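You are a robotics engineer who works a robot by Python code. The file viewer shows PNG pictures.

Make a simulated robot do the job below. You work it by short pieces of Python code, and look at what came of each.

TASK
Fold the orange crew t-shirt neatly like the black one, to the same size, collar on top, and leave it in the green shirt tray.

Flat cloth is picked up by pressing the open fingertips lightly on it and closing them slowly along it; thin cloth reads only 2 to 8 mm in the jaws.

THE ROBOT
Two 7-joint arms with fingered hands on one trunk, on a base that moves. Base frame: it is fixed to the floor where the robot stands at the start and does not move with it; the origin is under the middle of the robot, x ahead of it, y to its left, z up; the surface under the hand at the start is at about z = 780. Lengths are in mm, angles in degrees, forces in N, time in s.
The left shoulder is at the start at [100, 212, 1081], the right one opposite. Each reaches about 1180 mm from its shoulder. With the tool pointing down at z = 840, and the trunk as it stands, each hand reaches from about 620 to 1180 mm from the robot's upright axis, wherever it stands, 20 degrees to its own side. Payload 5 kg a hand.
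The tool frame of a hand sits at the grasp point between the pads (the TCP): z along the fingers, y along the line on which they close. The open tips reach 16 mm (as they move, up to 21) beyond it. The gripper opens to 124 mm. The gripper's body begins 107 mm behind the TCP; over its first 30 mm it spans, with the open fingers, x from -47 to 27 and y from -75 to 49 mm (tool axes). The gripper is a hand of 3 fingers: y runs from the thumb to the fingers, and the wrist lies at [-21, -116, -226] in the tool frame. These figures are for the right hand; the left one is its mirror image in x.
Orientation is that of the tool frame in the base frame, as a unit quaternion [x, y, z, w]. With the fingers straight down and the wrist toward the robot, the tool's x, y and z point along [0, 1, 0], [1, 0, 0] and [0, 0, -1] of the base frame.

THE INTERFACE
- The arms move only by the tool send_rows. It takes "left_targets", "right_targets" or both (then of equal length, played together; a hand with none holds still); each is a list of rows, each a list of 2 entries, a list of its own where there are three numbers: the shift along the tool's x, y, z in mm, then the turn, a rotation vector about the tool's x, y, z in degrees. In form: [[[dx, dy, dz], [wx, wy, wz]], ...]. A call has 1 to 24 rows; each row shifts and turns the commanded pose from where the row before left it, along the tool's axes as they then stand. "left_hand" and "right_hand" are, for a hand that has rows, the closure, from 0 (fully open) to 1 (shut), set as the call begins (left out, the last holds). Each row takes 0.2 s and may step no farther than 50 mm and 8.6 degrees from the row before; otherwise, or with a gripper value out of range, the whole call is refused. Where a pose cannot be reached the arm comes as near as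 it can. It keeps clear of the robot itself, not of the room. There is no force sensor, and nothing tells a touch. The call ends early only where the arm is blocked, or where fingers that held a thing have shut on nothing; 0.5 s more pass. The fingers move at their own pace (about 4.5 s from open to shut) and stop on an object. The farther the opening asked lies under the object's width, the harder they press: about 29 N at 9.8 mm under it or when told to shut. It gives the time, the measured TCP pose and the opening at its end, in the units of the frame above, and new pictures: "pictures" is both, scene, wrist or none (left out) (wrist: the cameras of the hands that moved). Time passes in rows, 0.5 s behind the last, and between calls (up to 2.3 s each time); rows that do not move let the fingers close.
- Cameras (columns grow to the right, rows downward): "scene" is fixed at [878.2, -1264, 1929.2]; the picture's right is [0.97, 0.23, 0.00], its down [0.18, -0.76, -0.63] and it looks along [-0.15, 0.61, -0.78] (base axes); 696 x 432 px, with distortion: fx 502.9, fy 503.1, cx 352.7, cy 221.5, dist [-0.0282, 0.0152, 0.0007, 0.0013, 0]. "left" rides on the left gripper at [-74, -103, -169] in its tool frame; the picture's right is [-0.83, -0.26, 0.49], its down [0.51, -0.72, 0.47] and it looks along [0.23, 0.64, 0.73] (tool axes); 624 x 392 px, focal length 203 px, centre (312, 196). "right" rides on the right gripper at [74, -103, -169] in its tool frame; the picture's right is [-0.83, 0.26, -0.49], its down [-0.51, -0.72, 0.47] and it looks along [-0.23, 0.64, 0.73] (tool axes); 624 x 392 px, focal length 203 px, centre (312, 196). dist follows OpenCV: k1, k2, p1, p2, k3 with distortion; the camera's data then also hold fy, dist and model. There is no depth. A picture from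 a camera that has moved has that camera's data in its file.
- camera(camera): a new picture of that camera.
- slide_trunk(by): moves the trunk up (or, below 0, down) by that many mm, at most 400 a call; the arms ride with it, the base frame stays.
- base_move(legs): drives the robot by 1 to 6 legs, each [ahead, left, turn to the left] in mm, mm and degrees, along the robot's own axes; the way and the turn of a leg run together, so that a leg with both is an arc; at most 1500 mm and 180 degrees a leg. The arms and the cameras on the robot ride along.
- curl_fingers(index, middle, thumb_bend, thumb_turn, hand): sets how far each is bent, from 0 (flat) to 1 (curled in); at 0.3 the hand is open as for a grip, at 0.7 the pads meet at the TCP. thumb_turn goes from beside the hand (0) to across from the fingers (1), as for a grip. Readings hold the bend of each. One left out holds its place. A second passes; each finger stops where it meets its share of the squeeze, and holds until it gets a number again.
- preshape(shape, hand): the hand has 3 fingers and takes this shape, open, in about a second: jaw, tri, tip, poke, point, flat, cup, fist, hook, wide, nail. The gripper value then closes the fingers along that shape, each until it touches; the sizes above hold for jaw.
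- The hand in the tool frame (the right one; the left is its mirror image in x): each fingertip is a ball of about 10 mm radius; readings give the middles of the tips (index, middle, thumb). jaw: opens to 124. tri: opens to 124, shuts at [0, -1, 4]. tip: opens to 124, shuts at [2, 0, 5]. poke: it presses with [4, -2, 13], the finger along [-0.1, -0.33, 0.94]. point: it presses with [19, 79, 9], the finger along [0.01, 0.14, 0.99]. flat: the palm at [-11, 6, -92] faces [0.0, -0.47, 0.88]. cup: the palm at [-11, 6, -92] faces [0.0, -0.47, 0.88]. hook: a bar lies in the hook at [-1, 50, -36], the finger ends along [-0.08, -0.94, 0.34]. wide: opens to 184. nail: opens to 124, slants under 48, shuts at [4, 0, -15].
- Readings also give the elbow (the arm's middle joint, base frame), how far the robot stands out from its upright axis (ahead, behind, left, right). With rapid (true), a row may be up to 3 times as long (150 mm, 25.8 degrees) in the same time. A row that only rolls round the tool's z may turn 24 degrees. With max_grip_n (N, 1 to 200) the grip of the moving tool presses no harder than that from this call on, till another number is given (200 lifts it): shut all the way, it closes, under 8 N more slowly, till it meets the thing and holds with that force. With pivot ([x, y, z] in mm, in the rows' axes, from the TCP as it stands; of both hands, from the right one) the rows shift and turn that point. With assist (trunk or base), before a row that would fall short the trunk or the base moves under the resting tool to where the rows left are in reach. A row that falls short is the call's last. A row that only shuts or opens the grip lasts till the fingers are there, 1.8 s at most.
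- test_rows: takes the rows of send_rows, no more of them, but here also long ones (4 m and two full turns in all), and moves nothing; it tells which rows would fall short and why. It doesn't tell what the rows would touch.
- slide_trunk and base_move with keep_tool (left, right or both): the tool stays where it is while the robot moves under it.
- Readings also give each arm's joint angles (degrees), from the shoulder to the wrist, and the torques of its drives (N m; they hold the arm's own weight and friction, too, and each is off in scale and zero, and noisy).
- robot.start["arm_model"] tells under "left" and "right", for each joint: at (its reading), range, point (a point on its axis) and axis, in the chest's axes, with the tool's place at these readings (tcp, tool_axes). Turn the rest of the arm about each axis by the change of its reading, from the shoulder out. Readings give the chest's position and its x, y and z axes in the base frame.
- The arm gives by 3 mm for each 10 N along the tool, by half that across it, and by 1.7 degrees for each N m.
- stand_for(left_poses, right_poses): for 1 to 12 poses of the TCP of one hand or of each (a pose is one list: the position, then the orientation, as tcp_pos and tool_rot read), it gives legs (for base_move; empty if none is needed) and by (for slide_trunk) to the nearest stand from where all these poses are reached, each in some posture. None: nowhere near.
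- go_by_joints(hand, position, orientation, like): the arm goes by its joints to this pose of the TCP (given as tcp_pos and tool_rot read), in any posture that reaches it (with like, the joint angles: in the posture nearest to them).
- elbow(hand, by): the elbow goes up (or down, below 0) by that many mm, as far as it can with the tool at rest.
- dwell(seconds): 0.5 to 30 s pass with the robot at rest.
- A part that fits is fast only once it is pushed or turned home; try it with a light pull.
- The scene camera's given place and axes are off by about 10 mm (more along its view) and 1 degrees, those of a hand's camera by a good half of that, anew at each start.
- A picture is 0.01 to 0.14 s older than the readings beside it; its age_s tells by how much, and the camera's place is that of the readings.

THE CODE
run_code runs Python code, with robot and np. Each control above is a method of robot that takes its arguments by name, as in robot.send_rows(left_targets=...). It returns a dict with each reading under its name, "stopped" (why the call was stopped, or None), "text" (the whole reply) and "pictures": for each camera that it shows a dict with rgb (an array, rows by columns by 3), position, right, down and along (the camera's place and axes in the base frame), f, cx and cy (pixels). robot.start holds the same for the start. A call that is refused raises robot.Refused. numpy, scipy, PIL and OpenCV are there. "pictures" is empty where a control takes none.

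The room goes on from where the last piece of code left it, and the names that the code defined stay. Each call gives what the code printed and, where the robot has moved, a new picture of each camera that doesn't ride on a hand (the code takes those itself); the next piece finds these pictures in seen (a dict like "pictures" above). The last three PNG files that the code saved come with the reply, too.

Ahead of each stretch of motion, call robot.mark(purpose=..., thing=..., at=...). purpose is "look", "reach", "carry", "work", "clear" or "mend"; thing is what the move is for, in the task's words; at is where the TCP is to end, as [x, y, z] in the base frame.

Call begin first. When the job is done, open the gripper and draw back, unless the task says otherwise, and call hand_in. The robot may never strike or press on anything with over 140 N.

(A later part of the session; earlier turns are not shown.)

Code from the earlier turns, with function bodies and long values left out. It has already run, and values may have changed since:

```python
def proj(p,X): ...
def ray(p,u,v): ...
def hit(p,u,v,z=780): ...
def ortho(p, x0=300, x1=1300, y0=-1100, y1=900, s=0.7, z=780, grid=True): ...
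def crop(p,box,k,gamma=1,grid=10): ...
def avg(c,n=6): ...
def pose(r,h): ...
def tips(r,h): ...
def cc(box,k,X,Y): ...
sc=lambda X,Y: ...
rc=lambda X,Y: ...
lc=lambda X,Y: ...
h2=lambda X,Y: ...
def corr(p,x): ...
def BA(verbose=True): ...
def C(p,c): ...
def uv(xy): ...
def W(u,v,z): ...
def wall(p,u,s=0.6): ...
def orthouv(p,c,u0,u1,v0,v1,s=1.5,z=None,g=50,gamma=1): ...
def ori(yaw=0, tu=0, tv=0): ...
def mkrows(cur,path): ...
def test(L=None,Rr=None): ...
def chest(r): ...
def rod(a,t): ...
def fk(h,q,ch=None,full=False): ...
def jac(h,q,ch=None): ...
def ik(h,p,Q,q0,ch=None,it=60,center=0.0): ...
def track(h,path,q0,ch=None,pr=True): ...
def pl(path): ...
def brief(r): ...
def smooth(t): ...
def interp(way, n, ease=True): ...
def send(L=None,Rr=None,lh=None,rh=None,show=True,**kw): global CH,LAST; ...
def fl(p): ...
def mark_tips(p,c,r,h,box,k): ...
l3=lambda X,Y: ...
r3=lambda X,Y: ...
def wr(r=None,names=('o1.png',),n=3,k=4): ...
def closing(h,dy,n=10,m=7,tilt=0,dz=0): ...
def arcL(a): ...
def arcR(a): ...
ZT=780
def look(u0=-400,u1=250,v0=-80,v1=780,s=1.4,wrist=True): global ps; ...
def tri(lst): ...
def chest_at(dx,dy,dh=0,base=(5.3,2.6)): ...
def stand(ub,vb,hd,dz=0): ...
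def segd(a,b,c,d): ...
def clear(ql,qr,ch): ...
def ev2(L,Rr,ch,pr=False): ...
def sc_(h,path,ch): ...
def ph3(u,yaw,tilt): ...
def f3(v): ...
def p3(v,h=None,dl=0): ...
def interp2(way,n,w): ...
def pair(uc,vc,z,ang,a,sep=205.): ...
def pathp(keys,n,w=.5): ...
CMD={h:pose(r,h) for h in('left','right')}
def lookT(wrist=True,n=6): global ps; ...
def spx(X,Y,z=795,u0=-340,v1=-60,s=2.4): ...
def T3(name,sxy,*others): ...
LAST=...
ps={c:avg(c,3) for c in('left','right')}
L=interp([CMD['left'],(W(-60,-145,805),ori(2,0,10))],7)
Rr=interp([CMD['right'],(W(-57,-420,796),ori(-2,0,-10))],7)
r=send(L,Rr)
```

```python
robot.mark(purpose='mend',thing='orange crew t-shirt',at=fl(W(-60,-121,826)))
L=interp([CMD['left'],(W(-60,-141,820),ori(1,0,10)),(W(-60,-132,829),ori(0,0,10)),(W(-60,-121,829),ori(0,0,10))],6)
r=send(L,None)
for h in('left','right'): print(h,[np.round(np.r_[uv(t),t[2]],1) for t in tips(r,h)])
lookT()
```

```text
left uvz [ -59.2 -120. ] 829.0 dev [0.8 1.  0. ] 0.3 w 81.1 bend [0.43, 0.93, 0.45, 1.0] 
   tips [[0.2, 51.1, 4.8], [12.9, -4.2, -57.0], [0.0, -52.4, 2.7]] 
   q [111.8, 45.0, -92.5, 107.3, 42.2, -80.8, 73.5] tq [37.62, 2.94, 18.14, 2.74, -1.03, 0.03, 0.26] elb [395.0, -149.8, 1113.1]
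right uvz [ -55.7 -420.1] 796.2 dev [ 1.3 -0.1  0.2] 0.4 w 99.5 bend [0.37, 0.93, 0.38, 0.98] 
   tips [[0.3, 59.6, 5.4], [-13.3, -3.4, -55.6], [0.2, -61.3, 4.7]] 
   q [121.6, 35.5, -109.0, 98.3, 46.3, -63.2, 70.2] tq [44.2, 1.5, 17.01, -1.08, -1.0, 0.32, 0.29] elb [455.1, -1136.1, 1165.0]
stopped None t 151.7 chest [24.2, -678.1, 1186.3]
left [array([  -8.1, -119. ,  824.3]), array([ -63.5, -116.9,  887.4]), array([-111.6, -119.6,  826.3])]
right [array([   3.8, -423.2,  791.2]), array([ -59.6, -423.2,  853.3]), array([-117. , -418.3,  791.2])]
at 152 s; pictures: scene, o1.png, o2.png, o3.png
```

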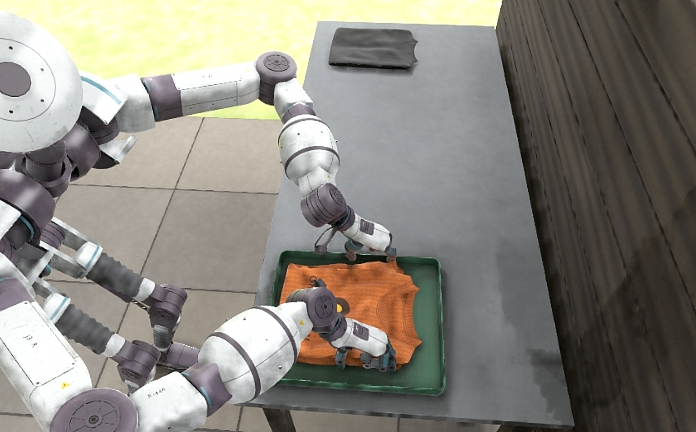

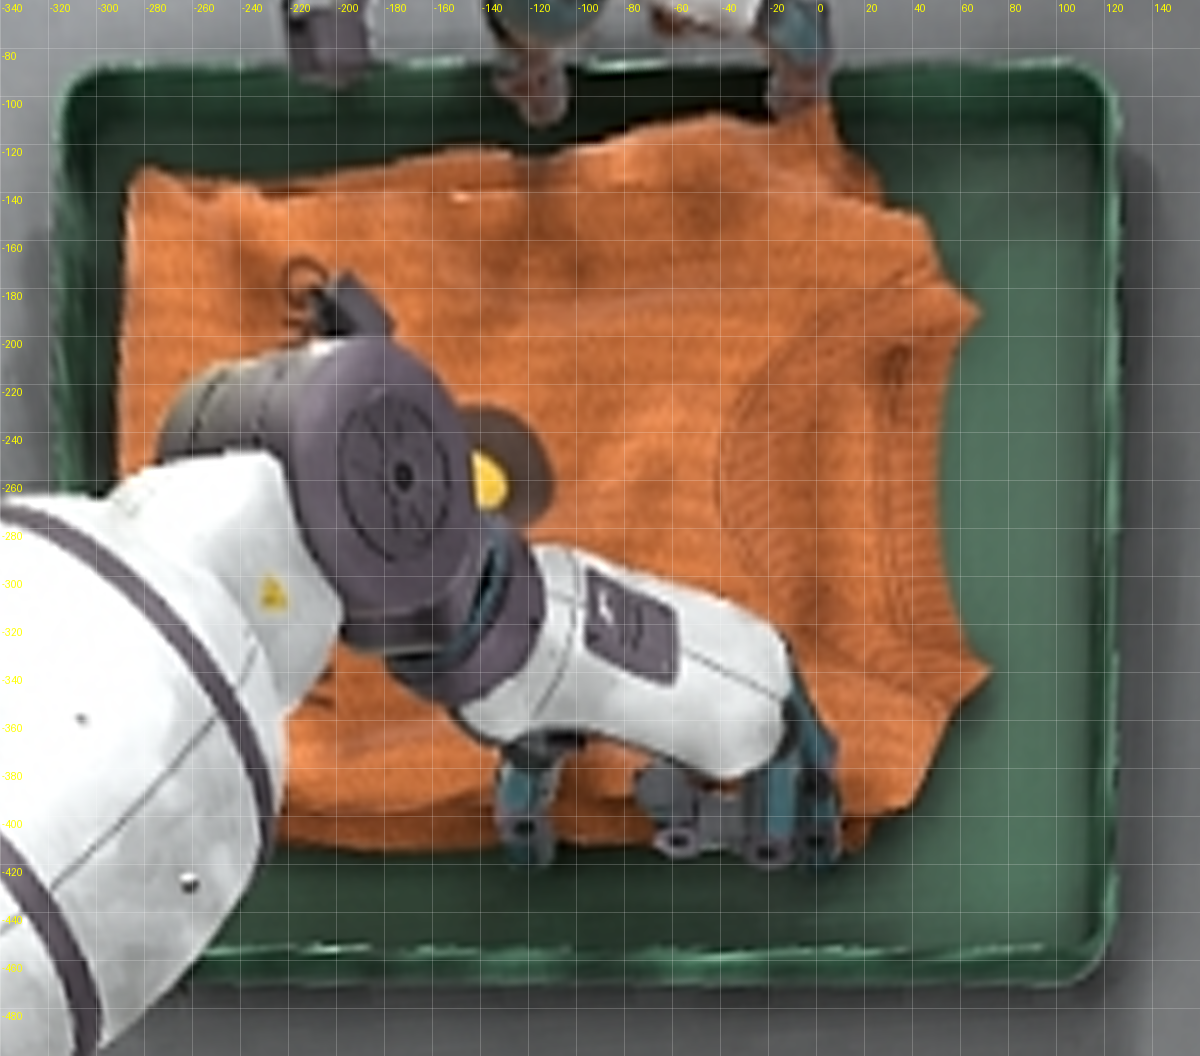

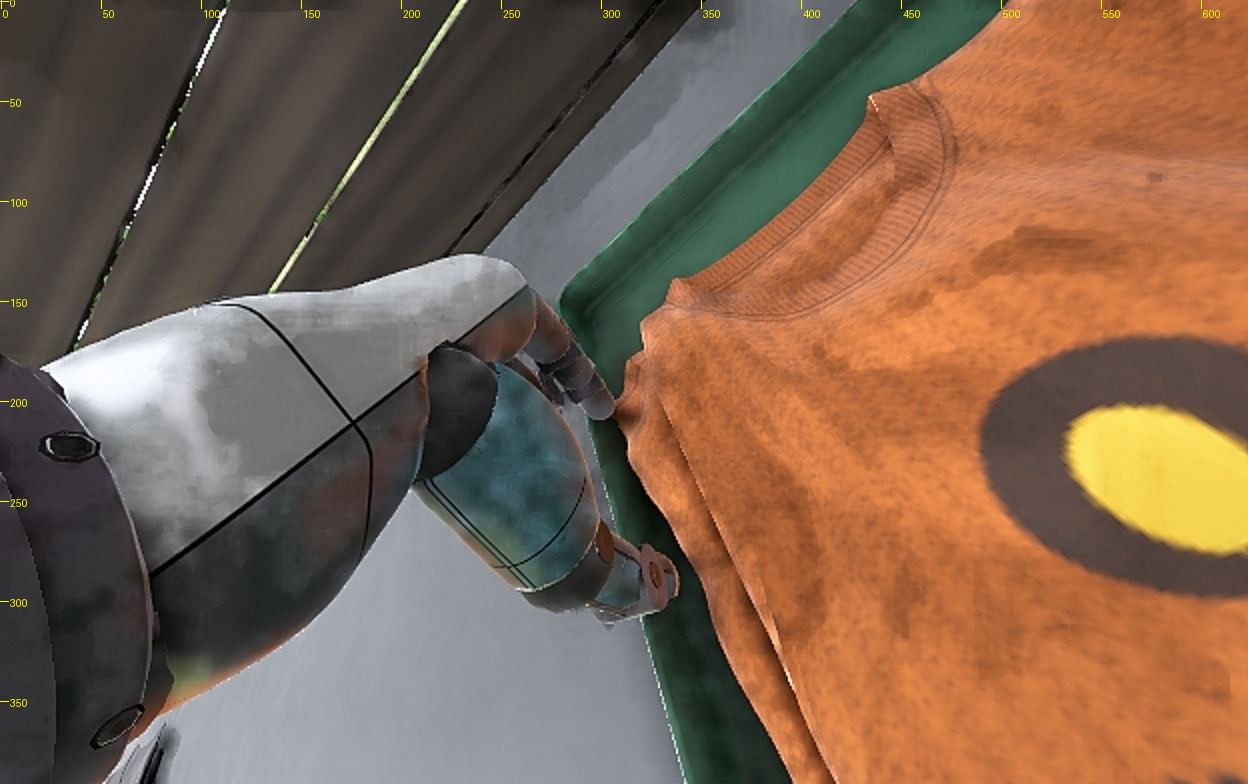

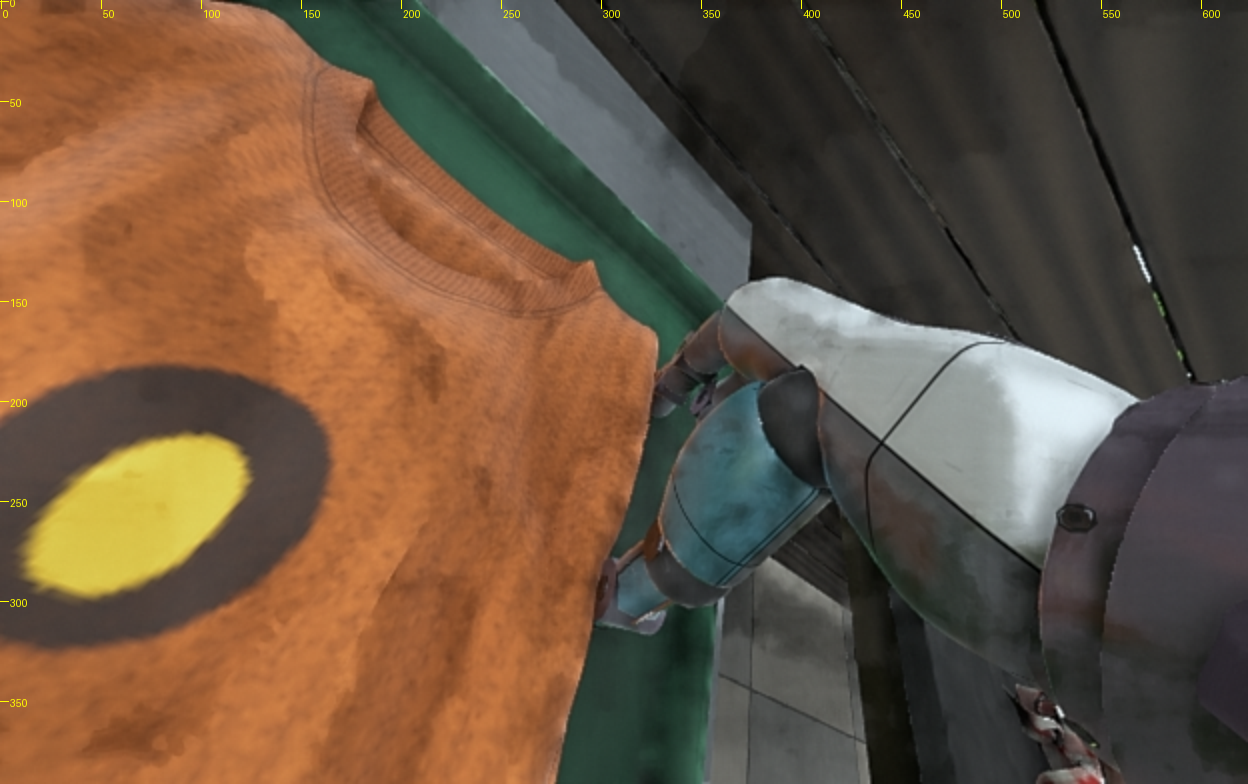

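```python
crop(ps['left'],(260,120,420,330),6,grid=20).save('o2.png')
crop(ps['scene'],(330,235,430,300),11,grid=10).save('o1.png')
crop(ps['right'],(0,0,260,130),5,grid=20).save('o3.png')
```

```text
at 152 s; pictures: o2.png, o1.png, o3.png
```

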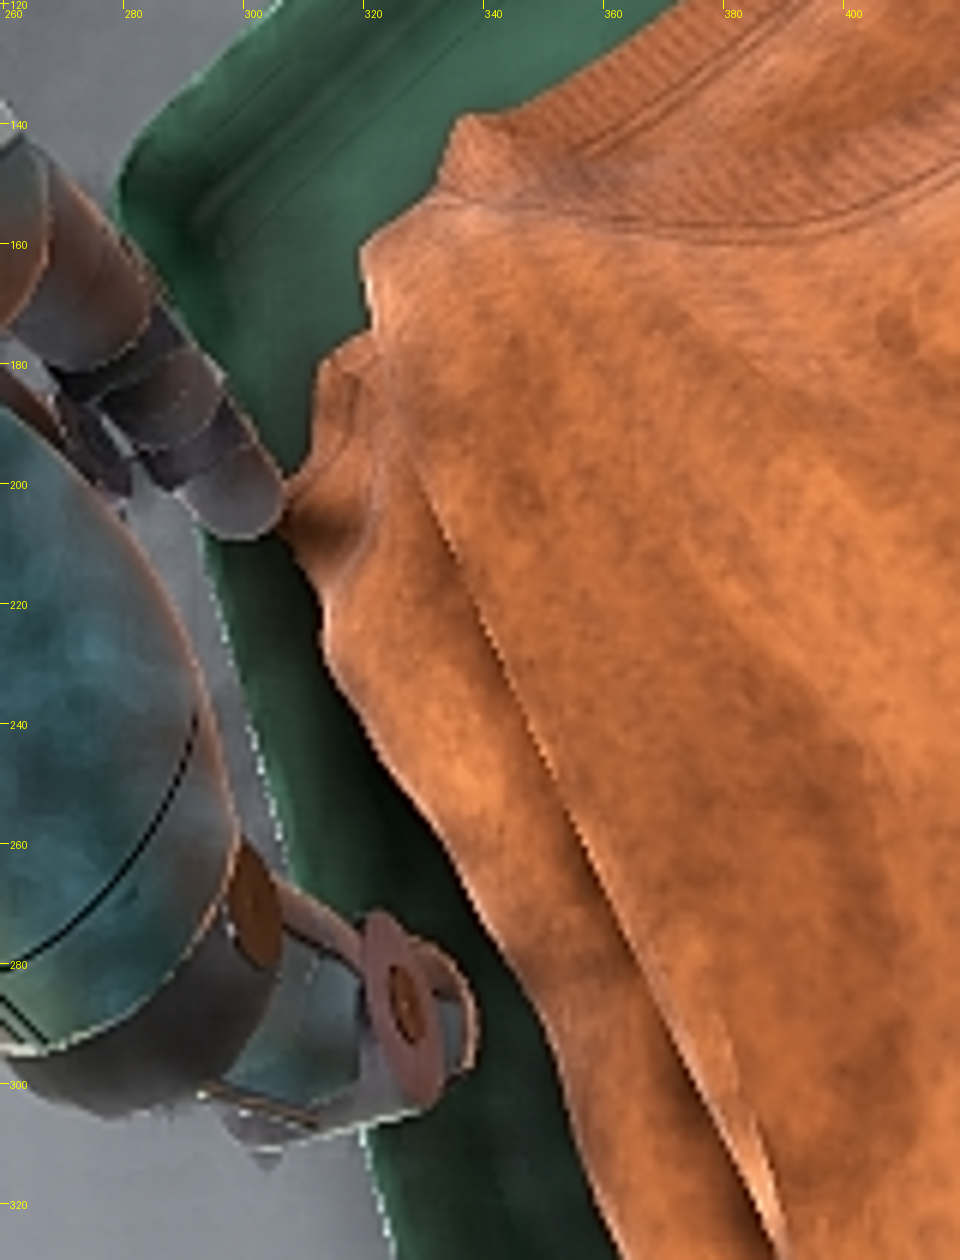

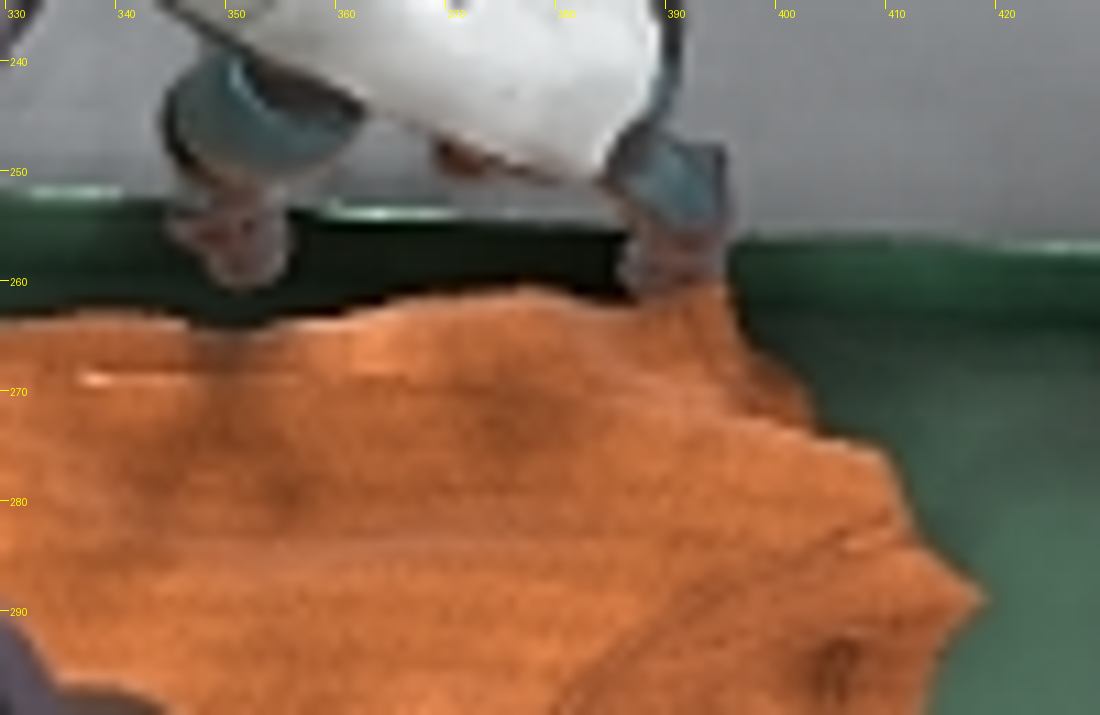

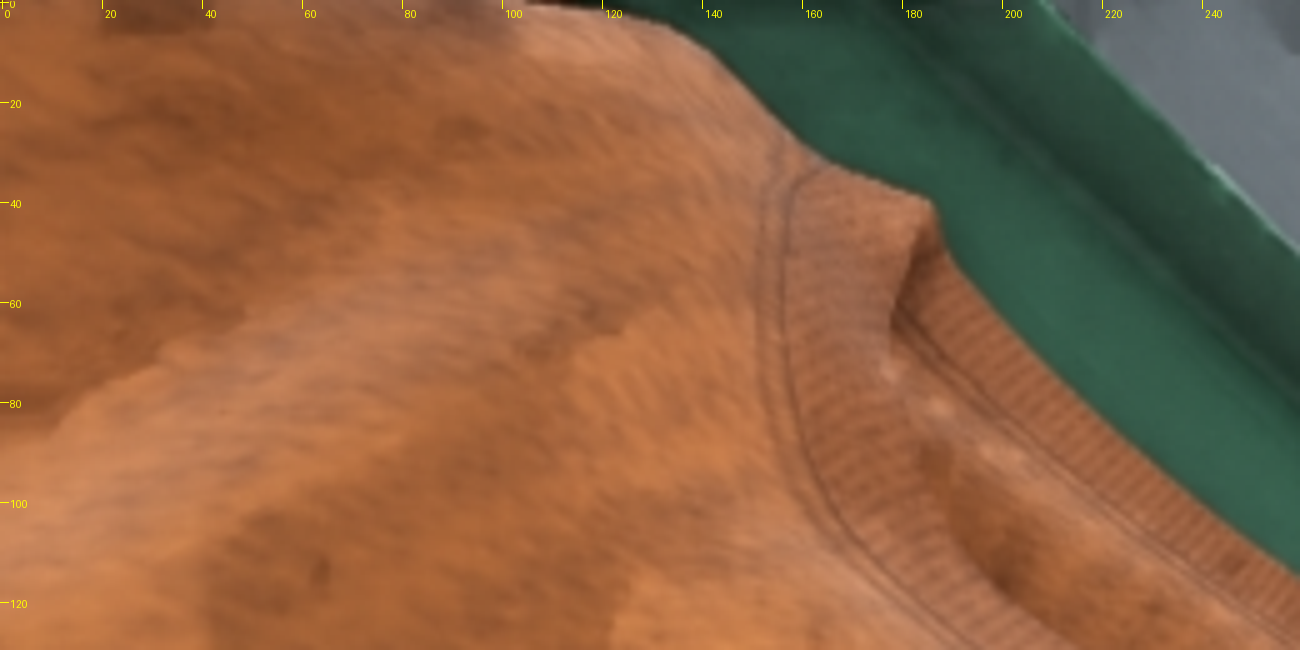

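```python
L=interp([CMD['left'],(W(-56,-121,858),ori(0,0,5)),(W(-35,-95,885),ori(0,0,-14)),(W(-15,-65,885),ori(0,0,-30))],14)
Rr=interp([CMD['right'],(W(-57,-429,801),ori(-1,0,-10)),(W(-55,-430,845),ori(0,0,-8)),(W(-10,-320,885),ori(0,-4,8)),(W(35,-180,862),ori(0,-8,22))],14)
t=test(L,Rr)
if 'short' not in t['text']:
    robot.mark(purpose='mend',thing='orange crew t-shirt',at=fl(W(35,-180,862)))
    r=send(L,Rr,lh=.56,rh=.54)
    for h in('left','right'): print(h,[np.round(np.r_[uv(t),t[2]],1) for t in tips(r,h)])
    lookT()
```

```text
every row is in reach
left fingertips at the last pose, as now bent (base frame): [[827.0, -419.0, 880.0], [766.0, -386.0, 927.0], [725.0, -434.0, 882.0]]
right fingertips at the last pose, as now bent (base frame): [[900.0, -519.0, 849.0], [852.0, -563.0, 909.0], [784.0, -541.0, 866.0]]
left uvz [-14.2 -63.6] 884.9 dev [ 0.8  1.4 -0.1] 0.3 w 54.5 bend [0.52, 0.93, 0.54, 1.0] 
   tips [[-0.3, 37.2, 4.5], [12.9, -4.2, -57.0], [-0.2, -38.8, 4.0]] 
   q [103.8, 62.2, -80.0, 103.0, 64.2, -42.0, 66.6] tq [33.08, 8.49, 19.12, 3.26, -0.32, 1.21, 0.28] elb [280.0, -58.0, 1104.0]
right uvz [  35.2 -179.2] 861.7 dev [ 0.2  0.8 -0.3] 0.0 w 57.3 bend [0.51, 0.93, 0.51, 1.0] 
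   tips [[0.5, 37.6, 4.7], [-13.3, -4.1, -56.9], [-0.7, -40.3, 3.0]] 
   q [117.1, 17.8, -95.3, 74.2, 75.8, -48.8, 60.9] tq [51.61, 2.47, 17.3, -0.83, -0.18, 1.12, 0.24] elb [510.3, -998.1, 1136.0]
stopped None t 155.6 chest [24.7, -678.4, 1185.6]
left [array([ 23. , -66.1, 881.4]), array([-18.7, -23.9, 927.8]), array([-53. , -65.7, 881.3])]
right [array([  71.8, -176. ,  852.4]), array([  38.5, -212.9,  909.5]), array([  -5.2, -179.8,  864.2])]
at 156 s; pictures: scene, o1.png, o2.png, o3.png
```

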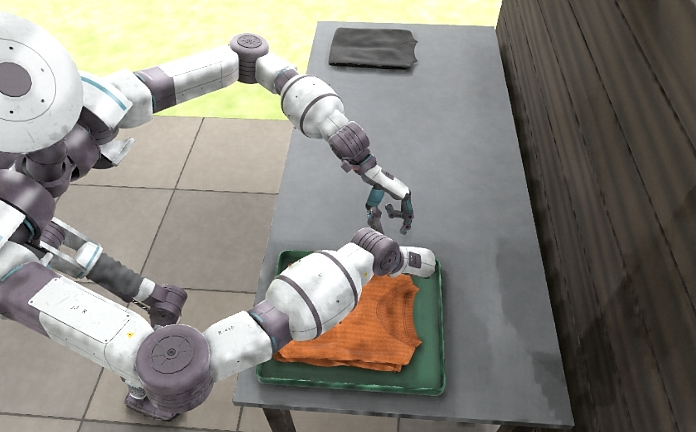

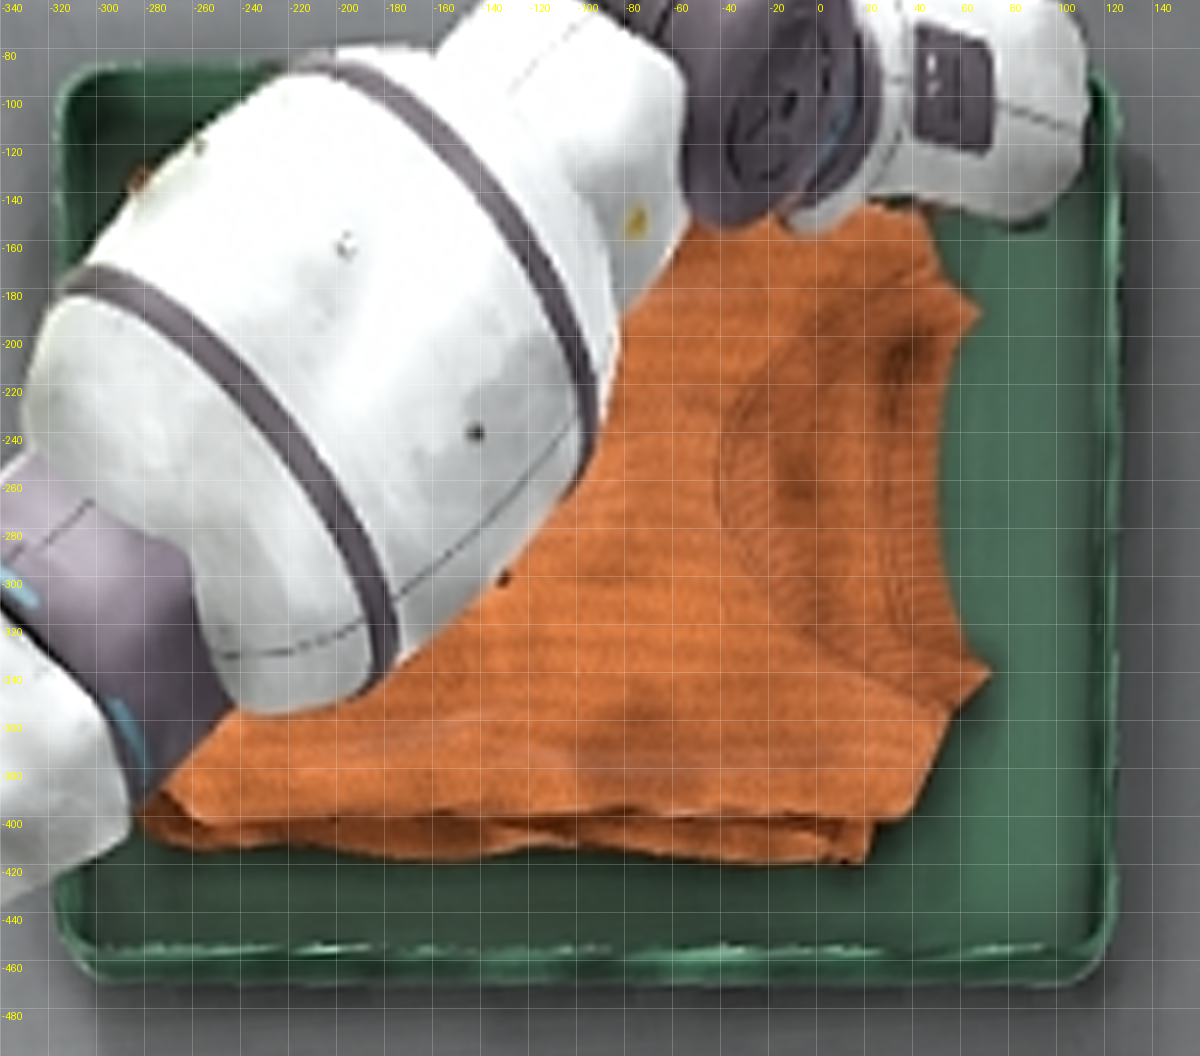

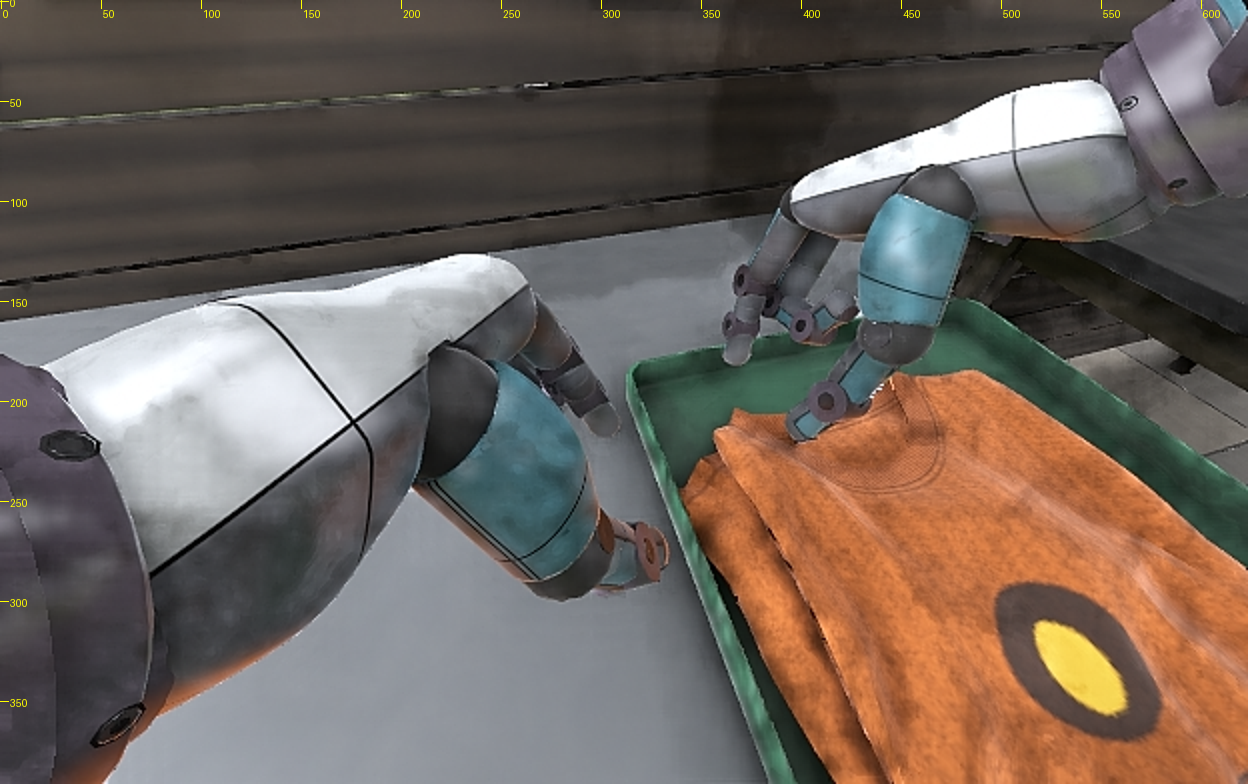

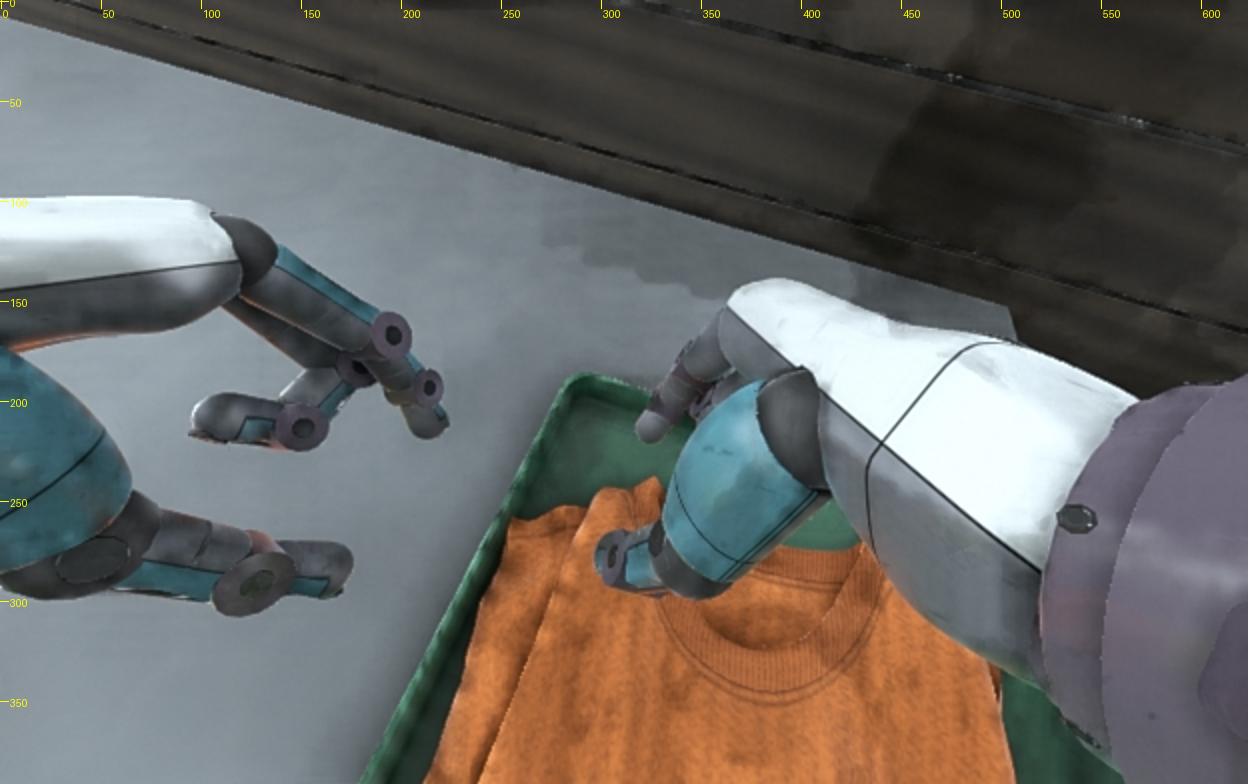

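```python
crop(ps['left'],(325,180,445,310),8,grid=10).save('o2.png')
crop(ps['right'],(220,215,350,345),8,grid=10).save('o3.png')
T3('shoulder',(925,205),('left',716,430),('right',600,490))
T3('shoulder LR',None,('left',716,430),('right',600,490))
T3('collar tip',(981,312),('left',737,409),('right',655,477))
T3('collar LR',None,('left',737,409),('right',655,477))
T3('hem corner',None,('left',682,492),('right',512,519))
T3('hem mid',None,('left',700,461),('right',560,507))
for nm,p in (('R index',tips(LAST,'right')[0]),('R thumb',tips(LAST,'right')[2])): print(nm,np.r_[uv(p),p[2]-ZT].round())
T3('R index',None,('left',738,350),('right',650,427))
T3('L index',None,('left',603,419),('right',428,420))
p=tips(LAST,'left')[0];print('L index',np.r_[uv(p),p[2]-ZT].round())
```

```text
shoulder [  42. -158.] 32 [array([-0.8,  0.3]), array([-0.3, -0.2]), array([ 0.2, -1.3])]
shoulder LR [  40. -158.] 33 [array([0.2, 0.2]), array([-0.1, -0.4])]
collar tip [  68. -191.] 16 [array([-0.4, -0. ]), array([-0.7, -0.1]), array([0.7, 0.1])]
collar LR [  66. -190.] 19 [array([-0.2, -0.2]), array([0.1, 0.4])]
hem corner [   4. -114.] 28 [array([-1.2, -1.3]), array([0.1, 2. ])]
hem mid [  23. -138.] 26 [array([-0.2, -0.2]), array([0. , 0.3])]
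R index [  72. -176.   72.]
R thumb [  -5. -180.   84.]
R index [  65. -176.] 89 [array([0.3, 0.3]), array([-0.1, -0.5])]
L index [ 24. -68.] 97 [array([0.5, 0.7]), array([-0.1, -0.9])]
L index [ 23. -66. 101.]
at 156 s; pictures: o2.png, o3.png
```

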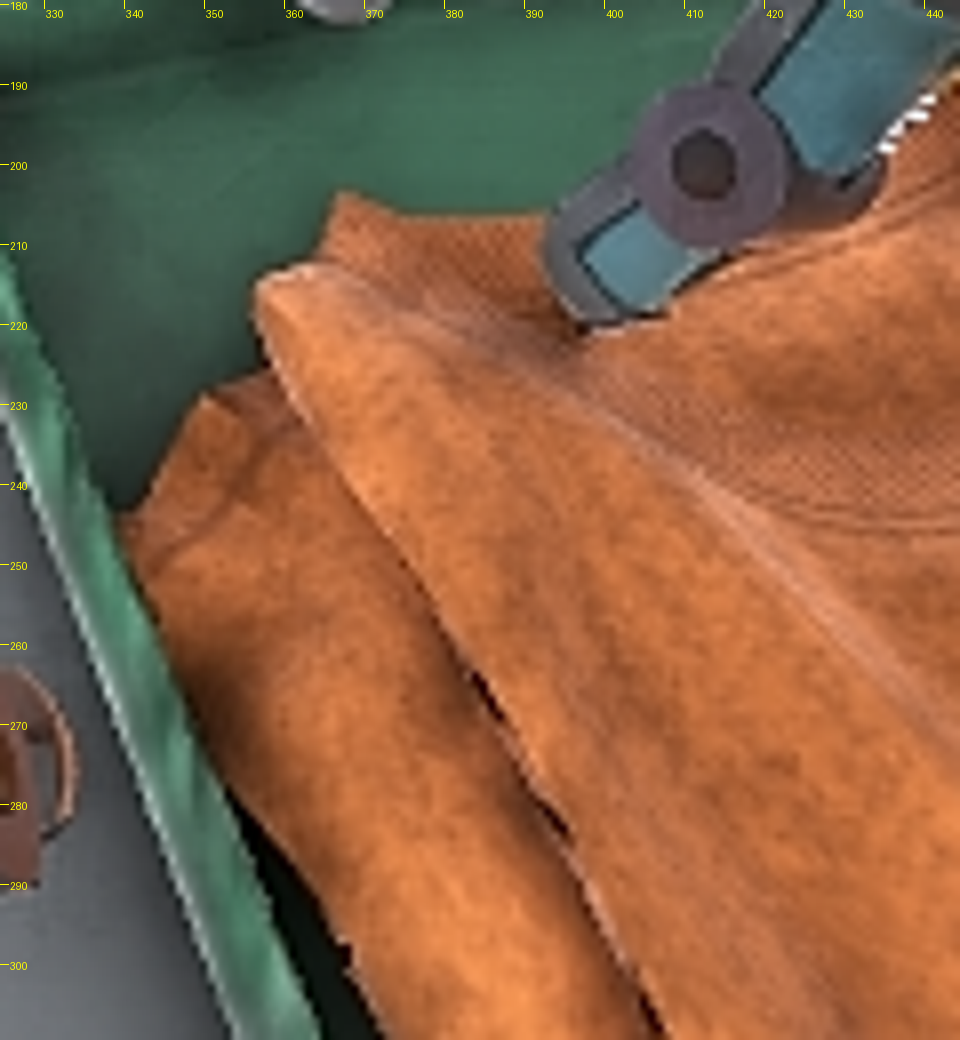

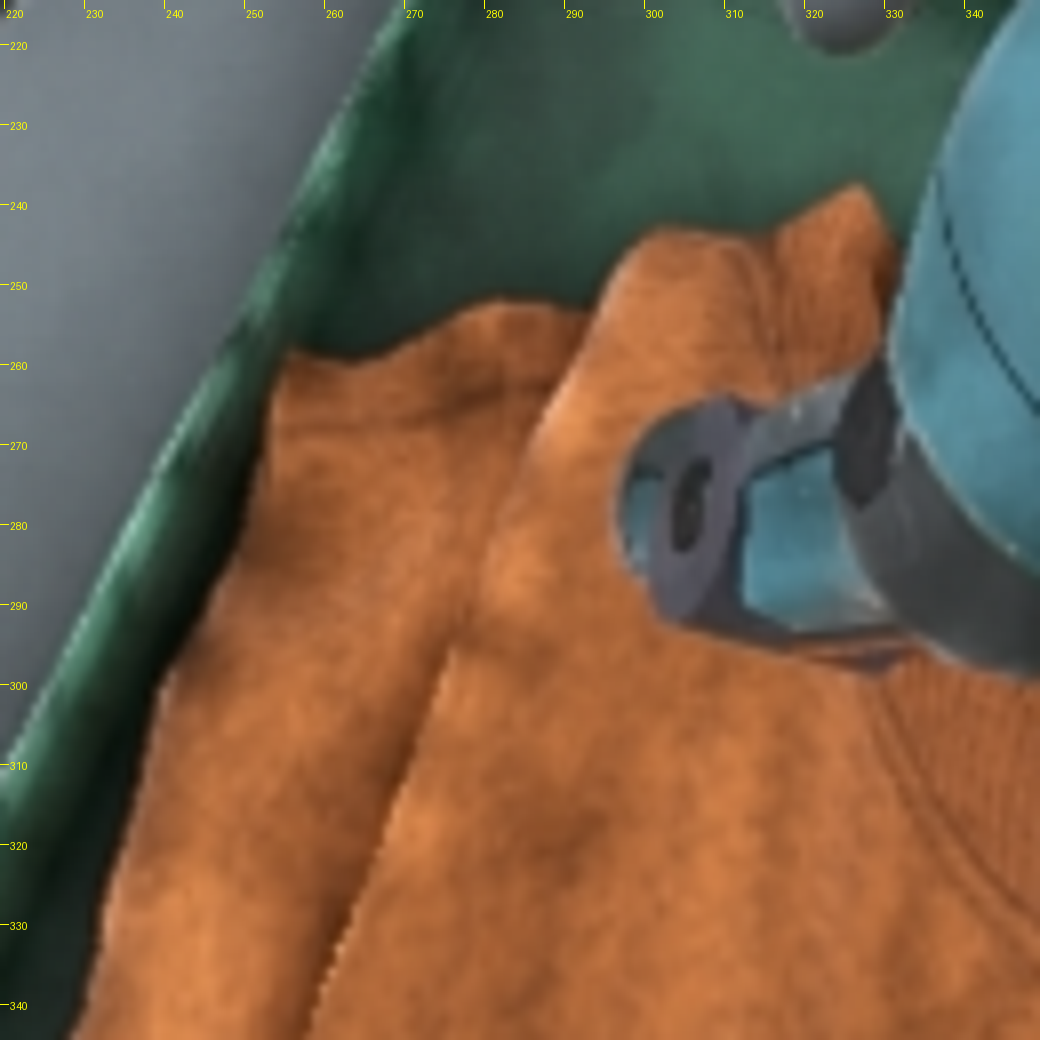

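```python
q=C(ps['right'],'right')
for nm,(x,y),hh in (('shoulder',(300,245),30),('shoulder edge',(313,244),25),('collar tip',(326.5,238),17),('hem mid',(280,252),24),('hem at top edge',(292,253),20),('hem corner',(255,258),25),('top edge',(276,296),28),('top edge2',(260,335),28)):
    X=hit(q,x,y,775+hh); print(nm,uv(X).round())
orthouv(ps['right'],'right',-80,120,-240,-80,s=5,z=800,g=10).save('o3.png')
```

```text
shoulder [  43. -158.]
shoulder edge [  52. -173.]
collar tip [  69. -189.]
hem mid [  27. -136.]
hem at top edge [  32. -150.]
hem corner [   9. -109.]
top edge [ -23. -152.]
top edge2 [ -63. -151.]
at 156 s; pictures: o3.png
```

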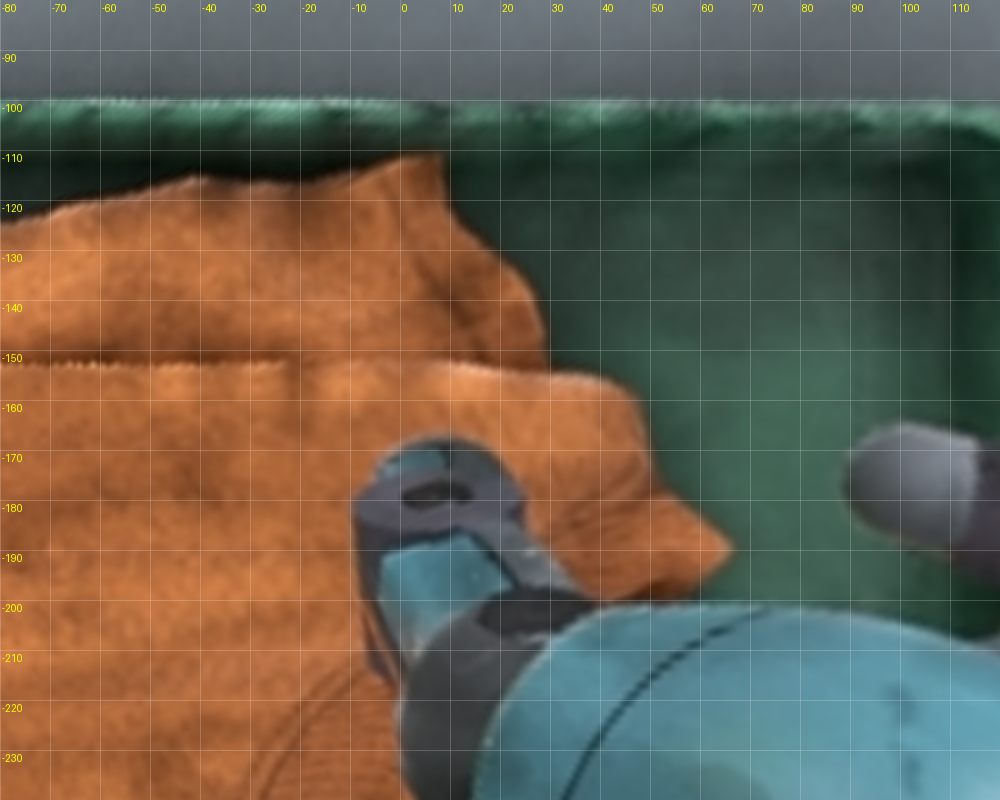

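```python
Rr=interp([CMD['right'],(W(50,-174,825),ori(0,-4,22)),(W(51,-173,800),ori(0,-4,22))],6)
robot.mark(purpose='mend',thing='orange crew t-shirt',at=fl(W(51,-173,800)))
r=send(None,Rr,rh=.62)
for h in('right',): print(h,[np.round(np.r_[uv(t),t[2]],1) for t in tips(r,h)])
lookT()
crop(ps['left'],(315,130,475,290),6,grid=20).save('o2.png')
crop(ps['right'],(220,170,380,330),6,grid=20).save('o3.png')
```

```text
left uvz [-14.5 -63.6] 885.3 dev [0.5 1.4 0.3] 0.3 w 54.5 bend [0.52, 0.93, 0.54, 1.0] 
   tips [[-0.3, 37.2, 4.5], [12.9, -4.2, -57.0], [-0.2, -38.8, 4.0]] 
   q [103.6, 62.1, -80.0, 102.9, 64.1, -41.9, 66.6] tq [32.89, 8.88, 19.59, 3.16, -0.42, 1.32, 0.28] elb [280.2, -58.1, 1105.0]
right uvz [  51.8 -172.3] 800.2 dev [0.8 0.7 0.2] 0.3 w 47.1 bend [0.54, 0.93, 0.55, 1.0] 
   tips [[0.9, 33.0, 5.6], [-13.3, -4.1, -56.9], [0.3, -34.3, 4.7]] 
   q [112.8, 15.7, -97.1, 70.7, 68.0, -42.7, 64.1] tq [49.62, 1.11, 15.61, -0.09, -0.34, 1.15, 0.2] elb [508.0, -981.1, 1101.0]
stopped None t 157.3 chest [24.0, -678.4, 1187.2]
right [array([  84.4, -169.1,  793. ]), array([  51.4, -205.8,  848.2]), array([  17.3, -170.6,  798.4])]
at 157 s; pictures: scene, o1.png, o2.png, o3.png
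```

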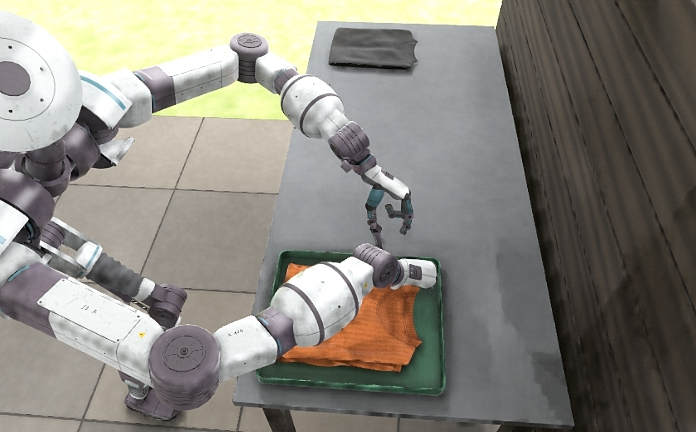

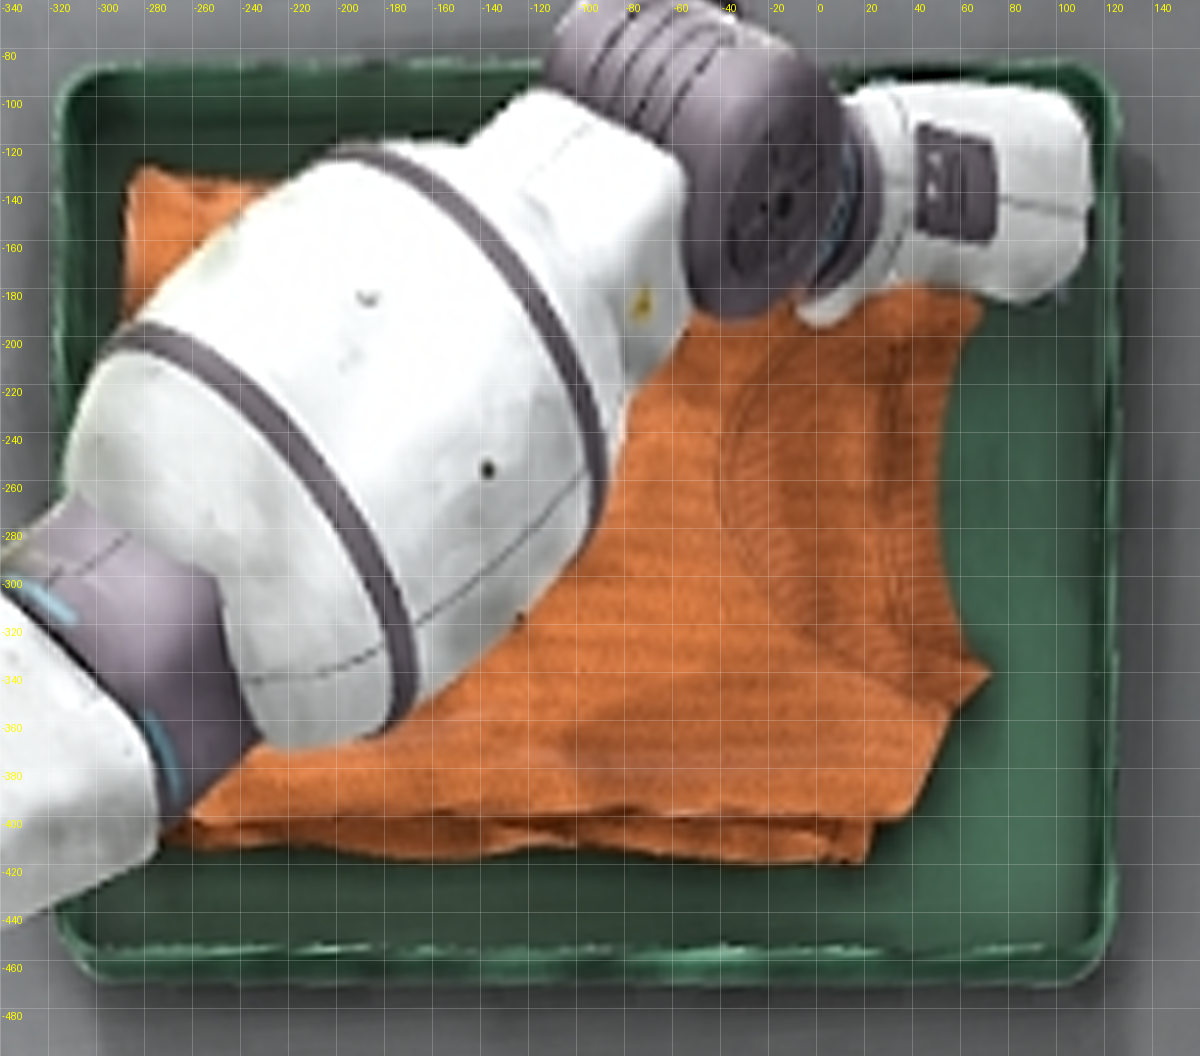

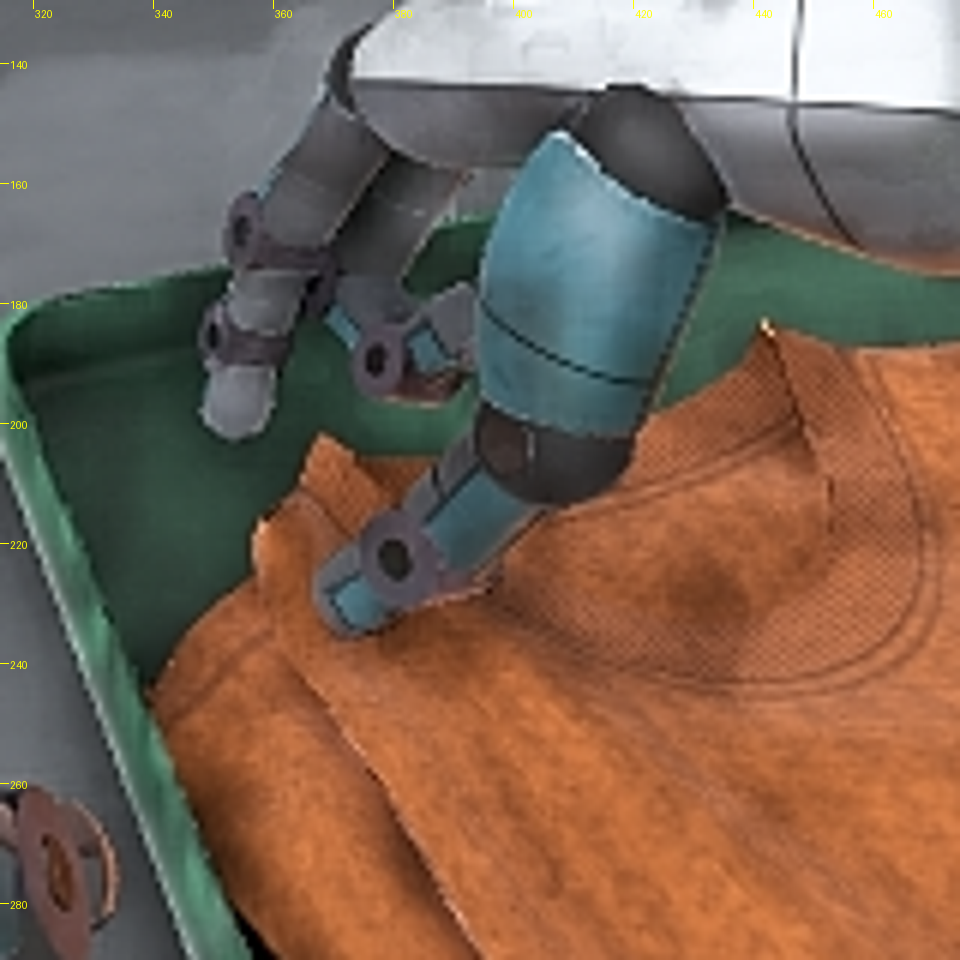

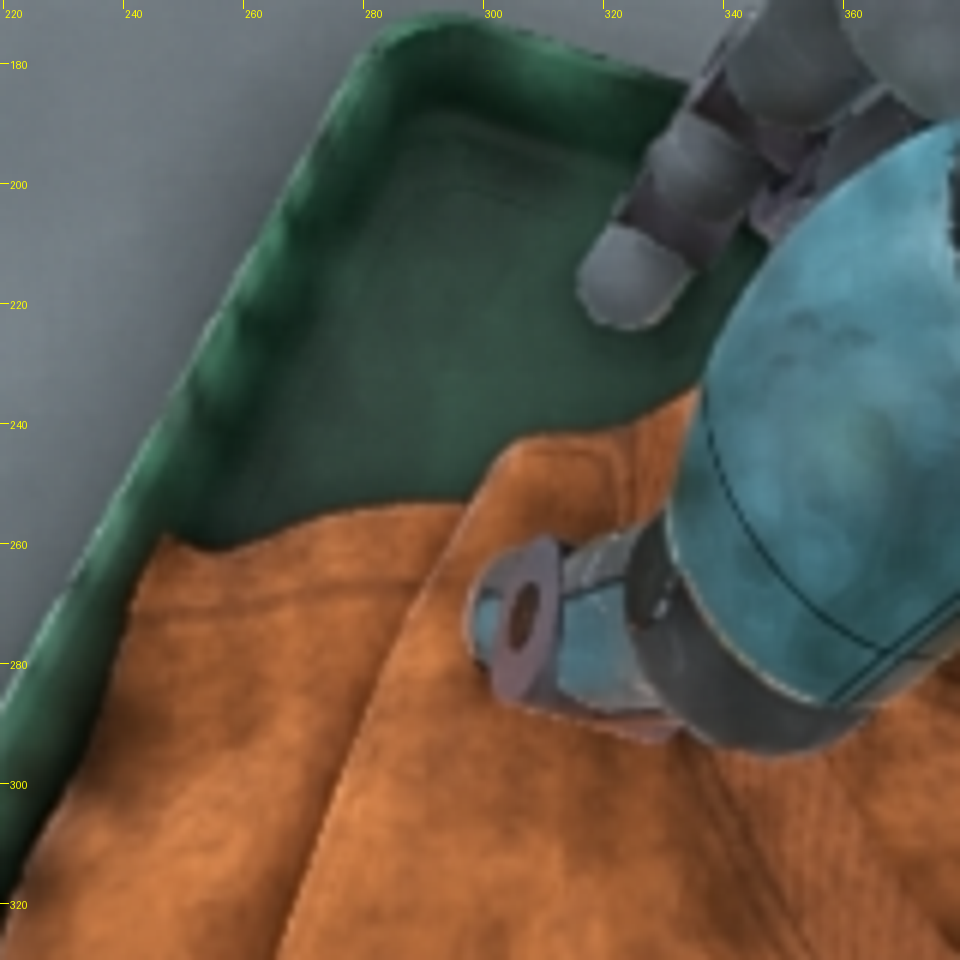

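```python
Q_=ori(0,-4,22)
Rr=[(W(51-21*min(1,i/8),-173,798.3+1.0*min(1,i/8)),Q_) for i in range(1,12)]
robot.mark(purpose='mend',thing='orange crew t-shirt',at=fl(Rr[-1][0]))
r=send(None,Rr,rh=1.0)
for h in('right',): print(h,[np.round(np.r_[uv(t),t[2]],1) for t in tips(r,h)])
lookT()
crop(ps['left'],(315,130,475,290),6,grid=20).save('o2.png')
crop(ps['right'],(220,170,380,330),6,grid=20).save('o3.png')
```

```text
left uvz [-14.6 -63.3] 885.3 dev [0.4 1.7 0.3] 0.3 w 54.5 bend [0.52, 0.93, 0.54, 1.0] 
   tips [[-0.3, 37.2, 4.5], [12.9, -4.2, -57.0], [-0.2, -38.8, 4.0]] 
   q [103.6, 62.1, -80.0, 102.9, 64.1, -41.9, 66.6] tq [33.15, 8.15, 19.35, 3.27, -0.29, 1.31, 0.25] elb [280.2, -58.1, 1105.0]
right uvz [  31.5 -172.4] 800.6 dev [1.5 0.6 1.3] 0.3 w 0.0 bend [0.7, 0.96, 0.7, 1.0] 
   tips [[3.7, 2.2, 3.9], [-13.0, -4.6, -62.8], [0.4, -11.5, 4.0]] 
   q [112.7, 17.7, -97.1, 75.4, 64.9, -43.7, 67.9] tq [46.22, 2.95, 14.26, -0.21, -0.55, 0.57, 0.12] elb [505.2, -996.9, 1100.9]
stopped None t 160.0 chest [23.8, -678.2, 1187.2]
right [array([  33.5, -167.5,  798.2]), array([  31. , -207.8,  854.2]), array([  19.7, -170.6,  797.9])]
at 160 s; pictures: scene, o1.png, o2.png, o3.png
```

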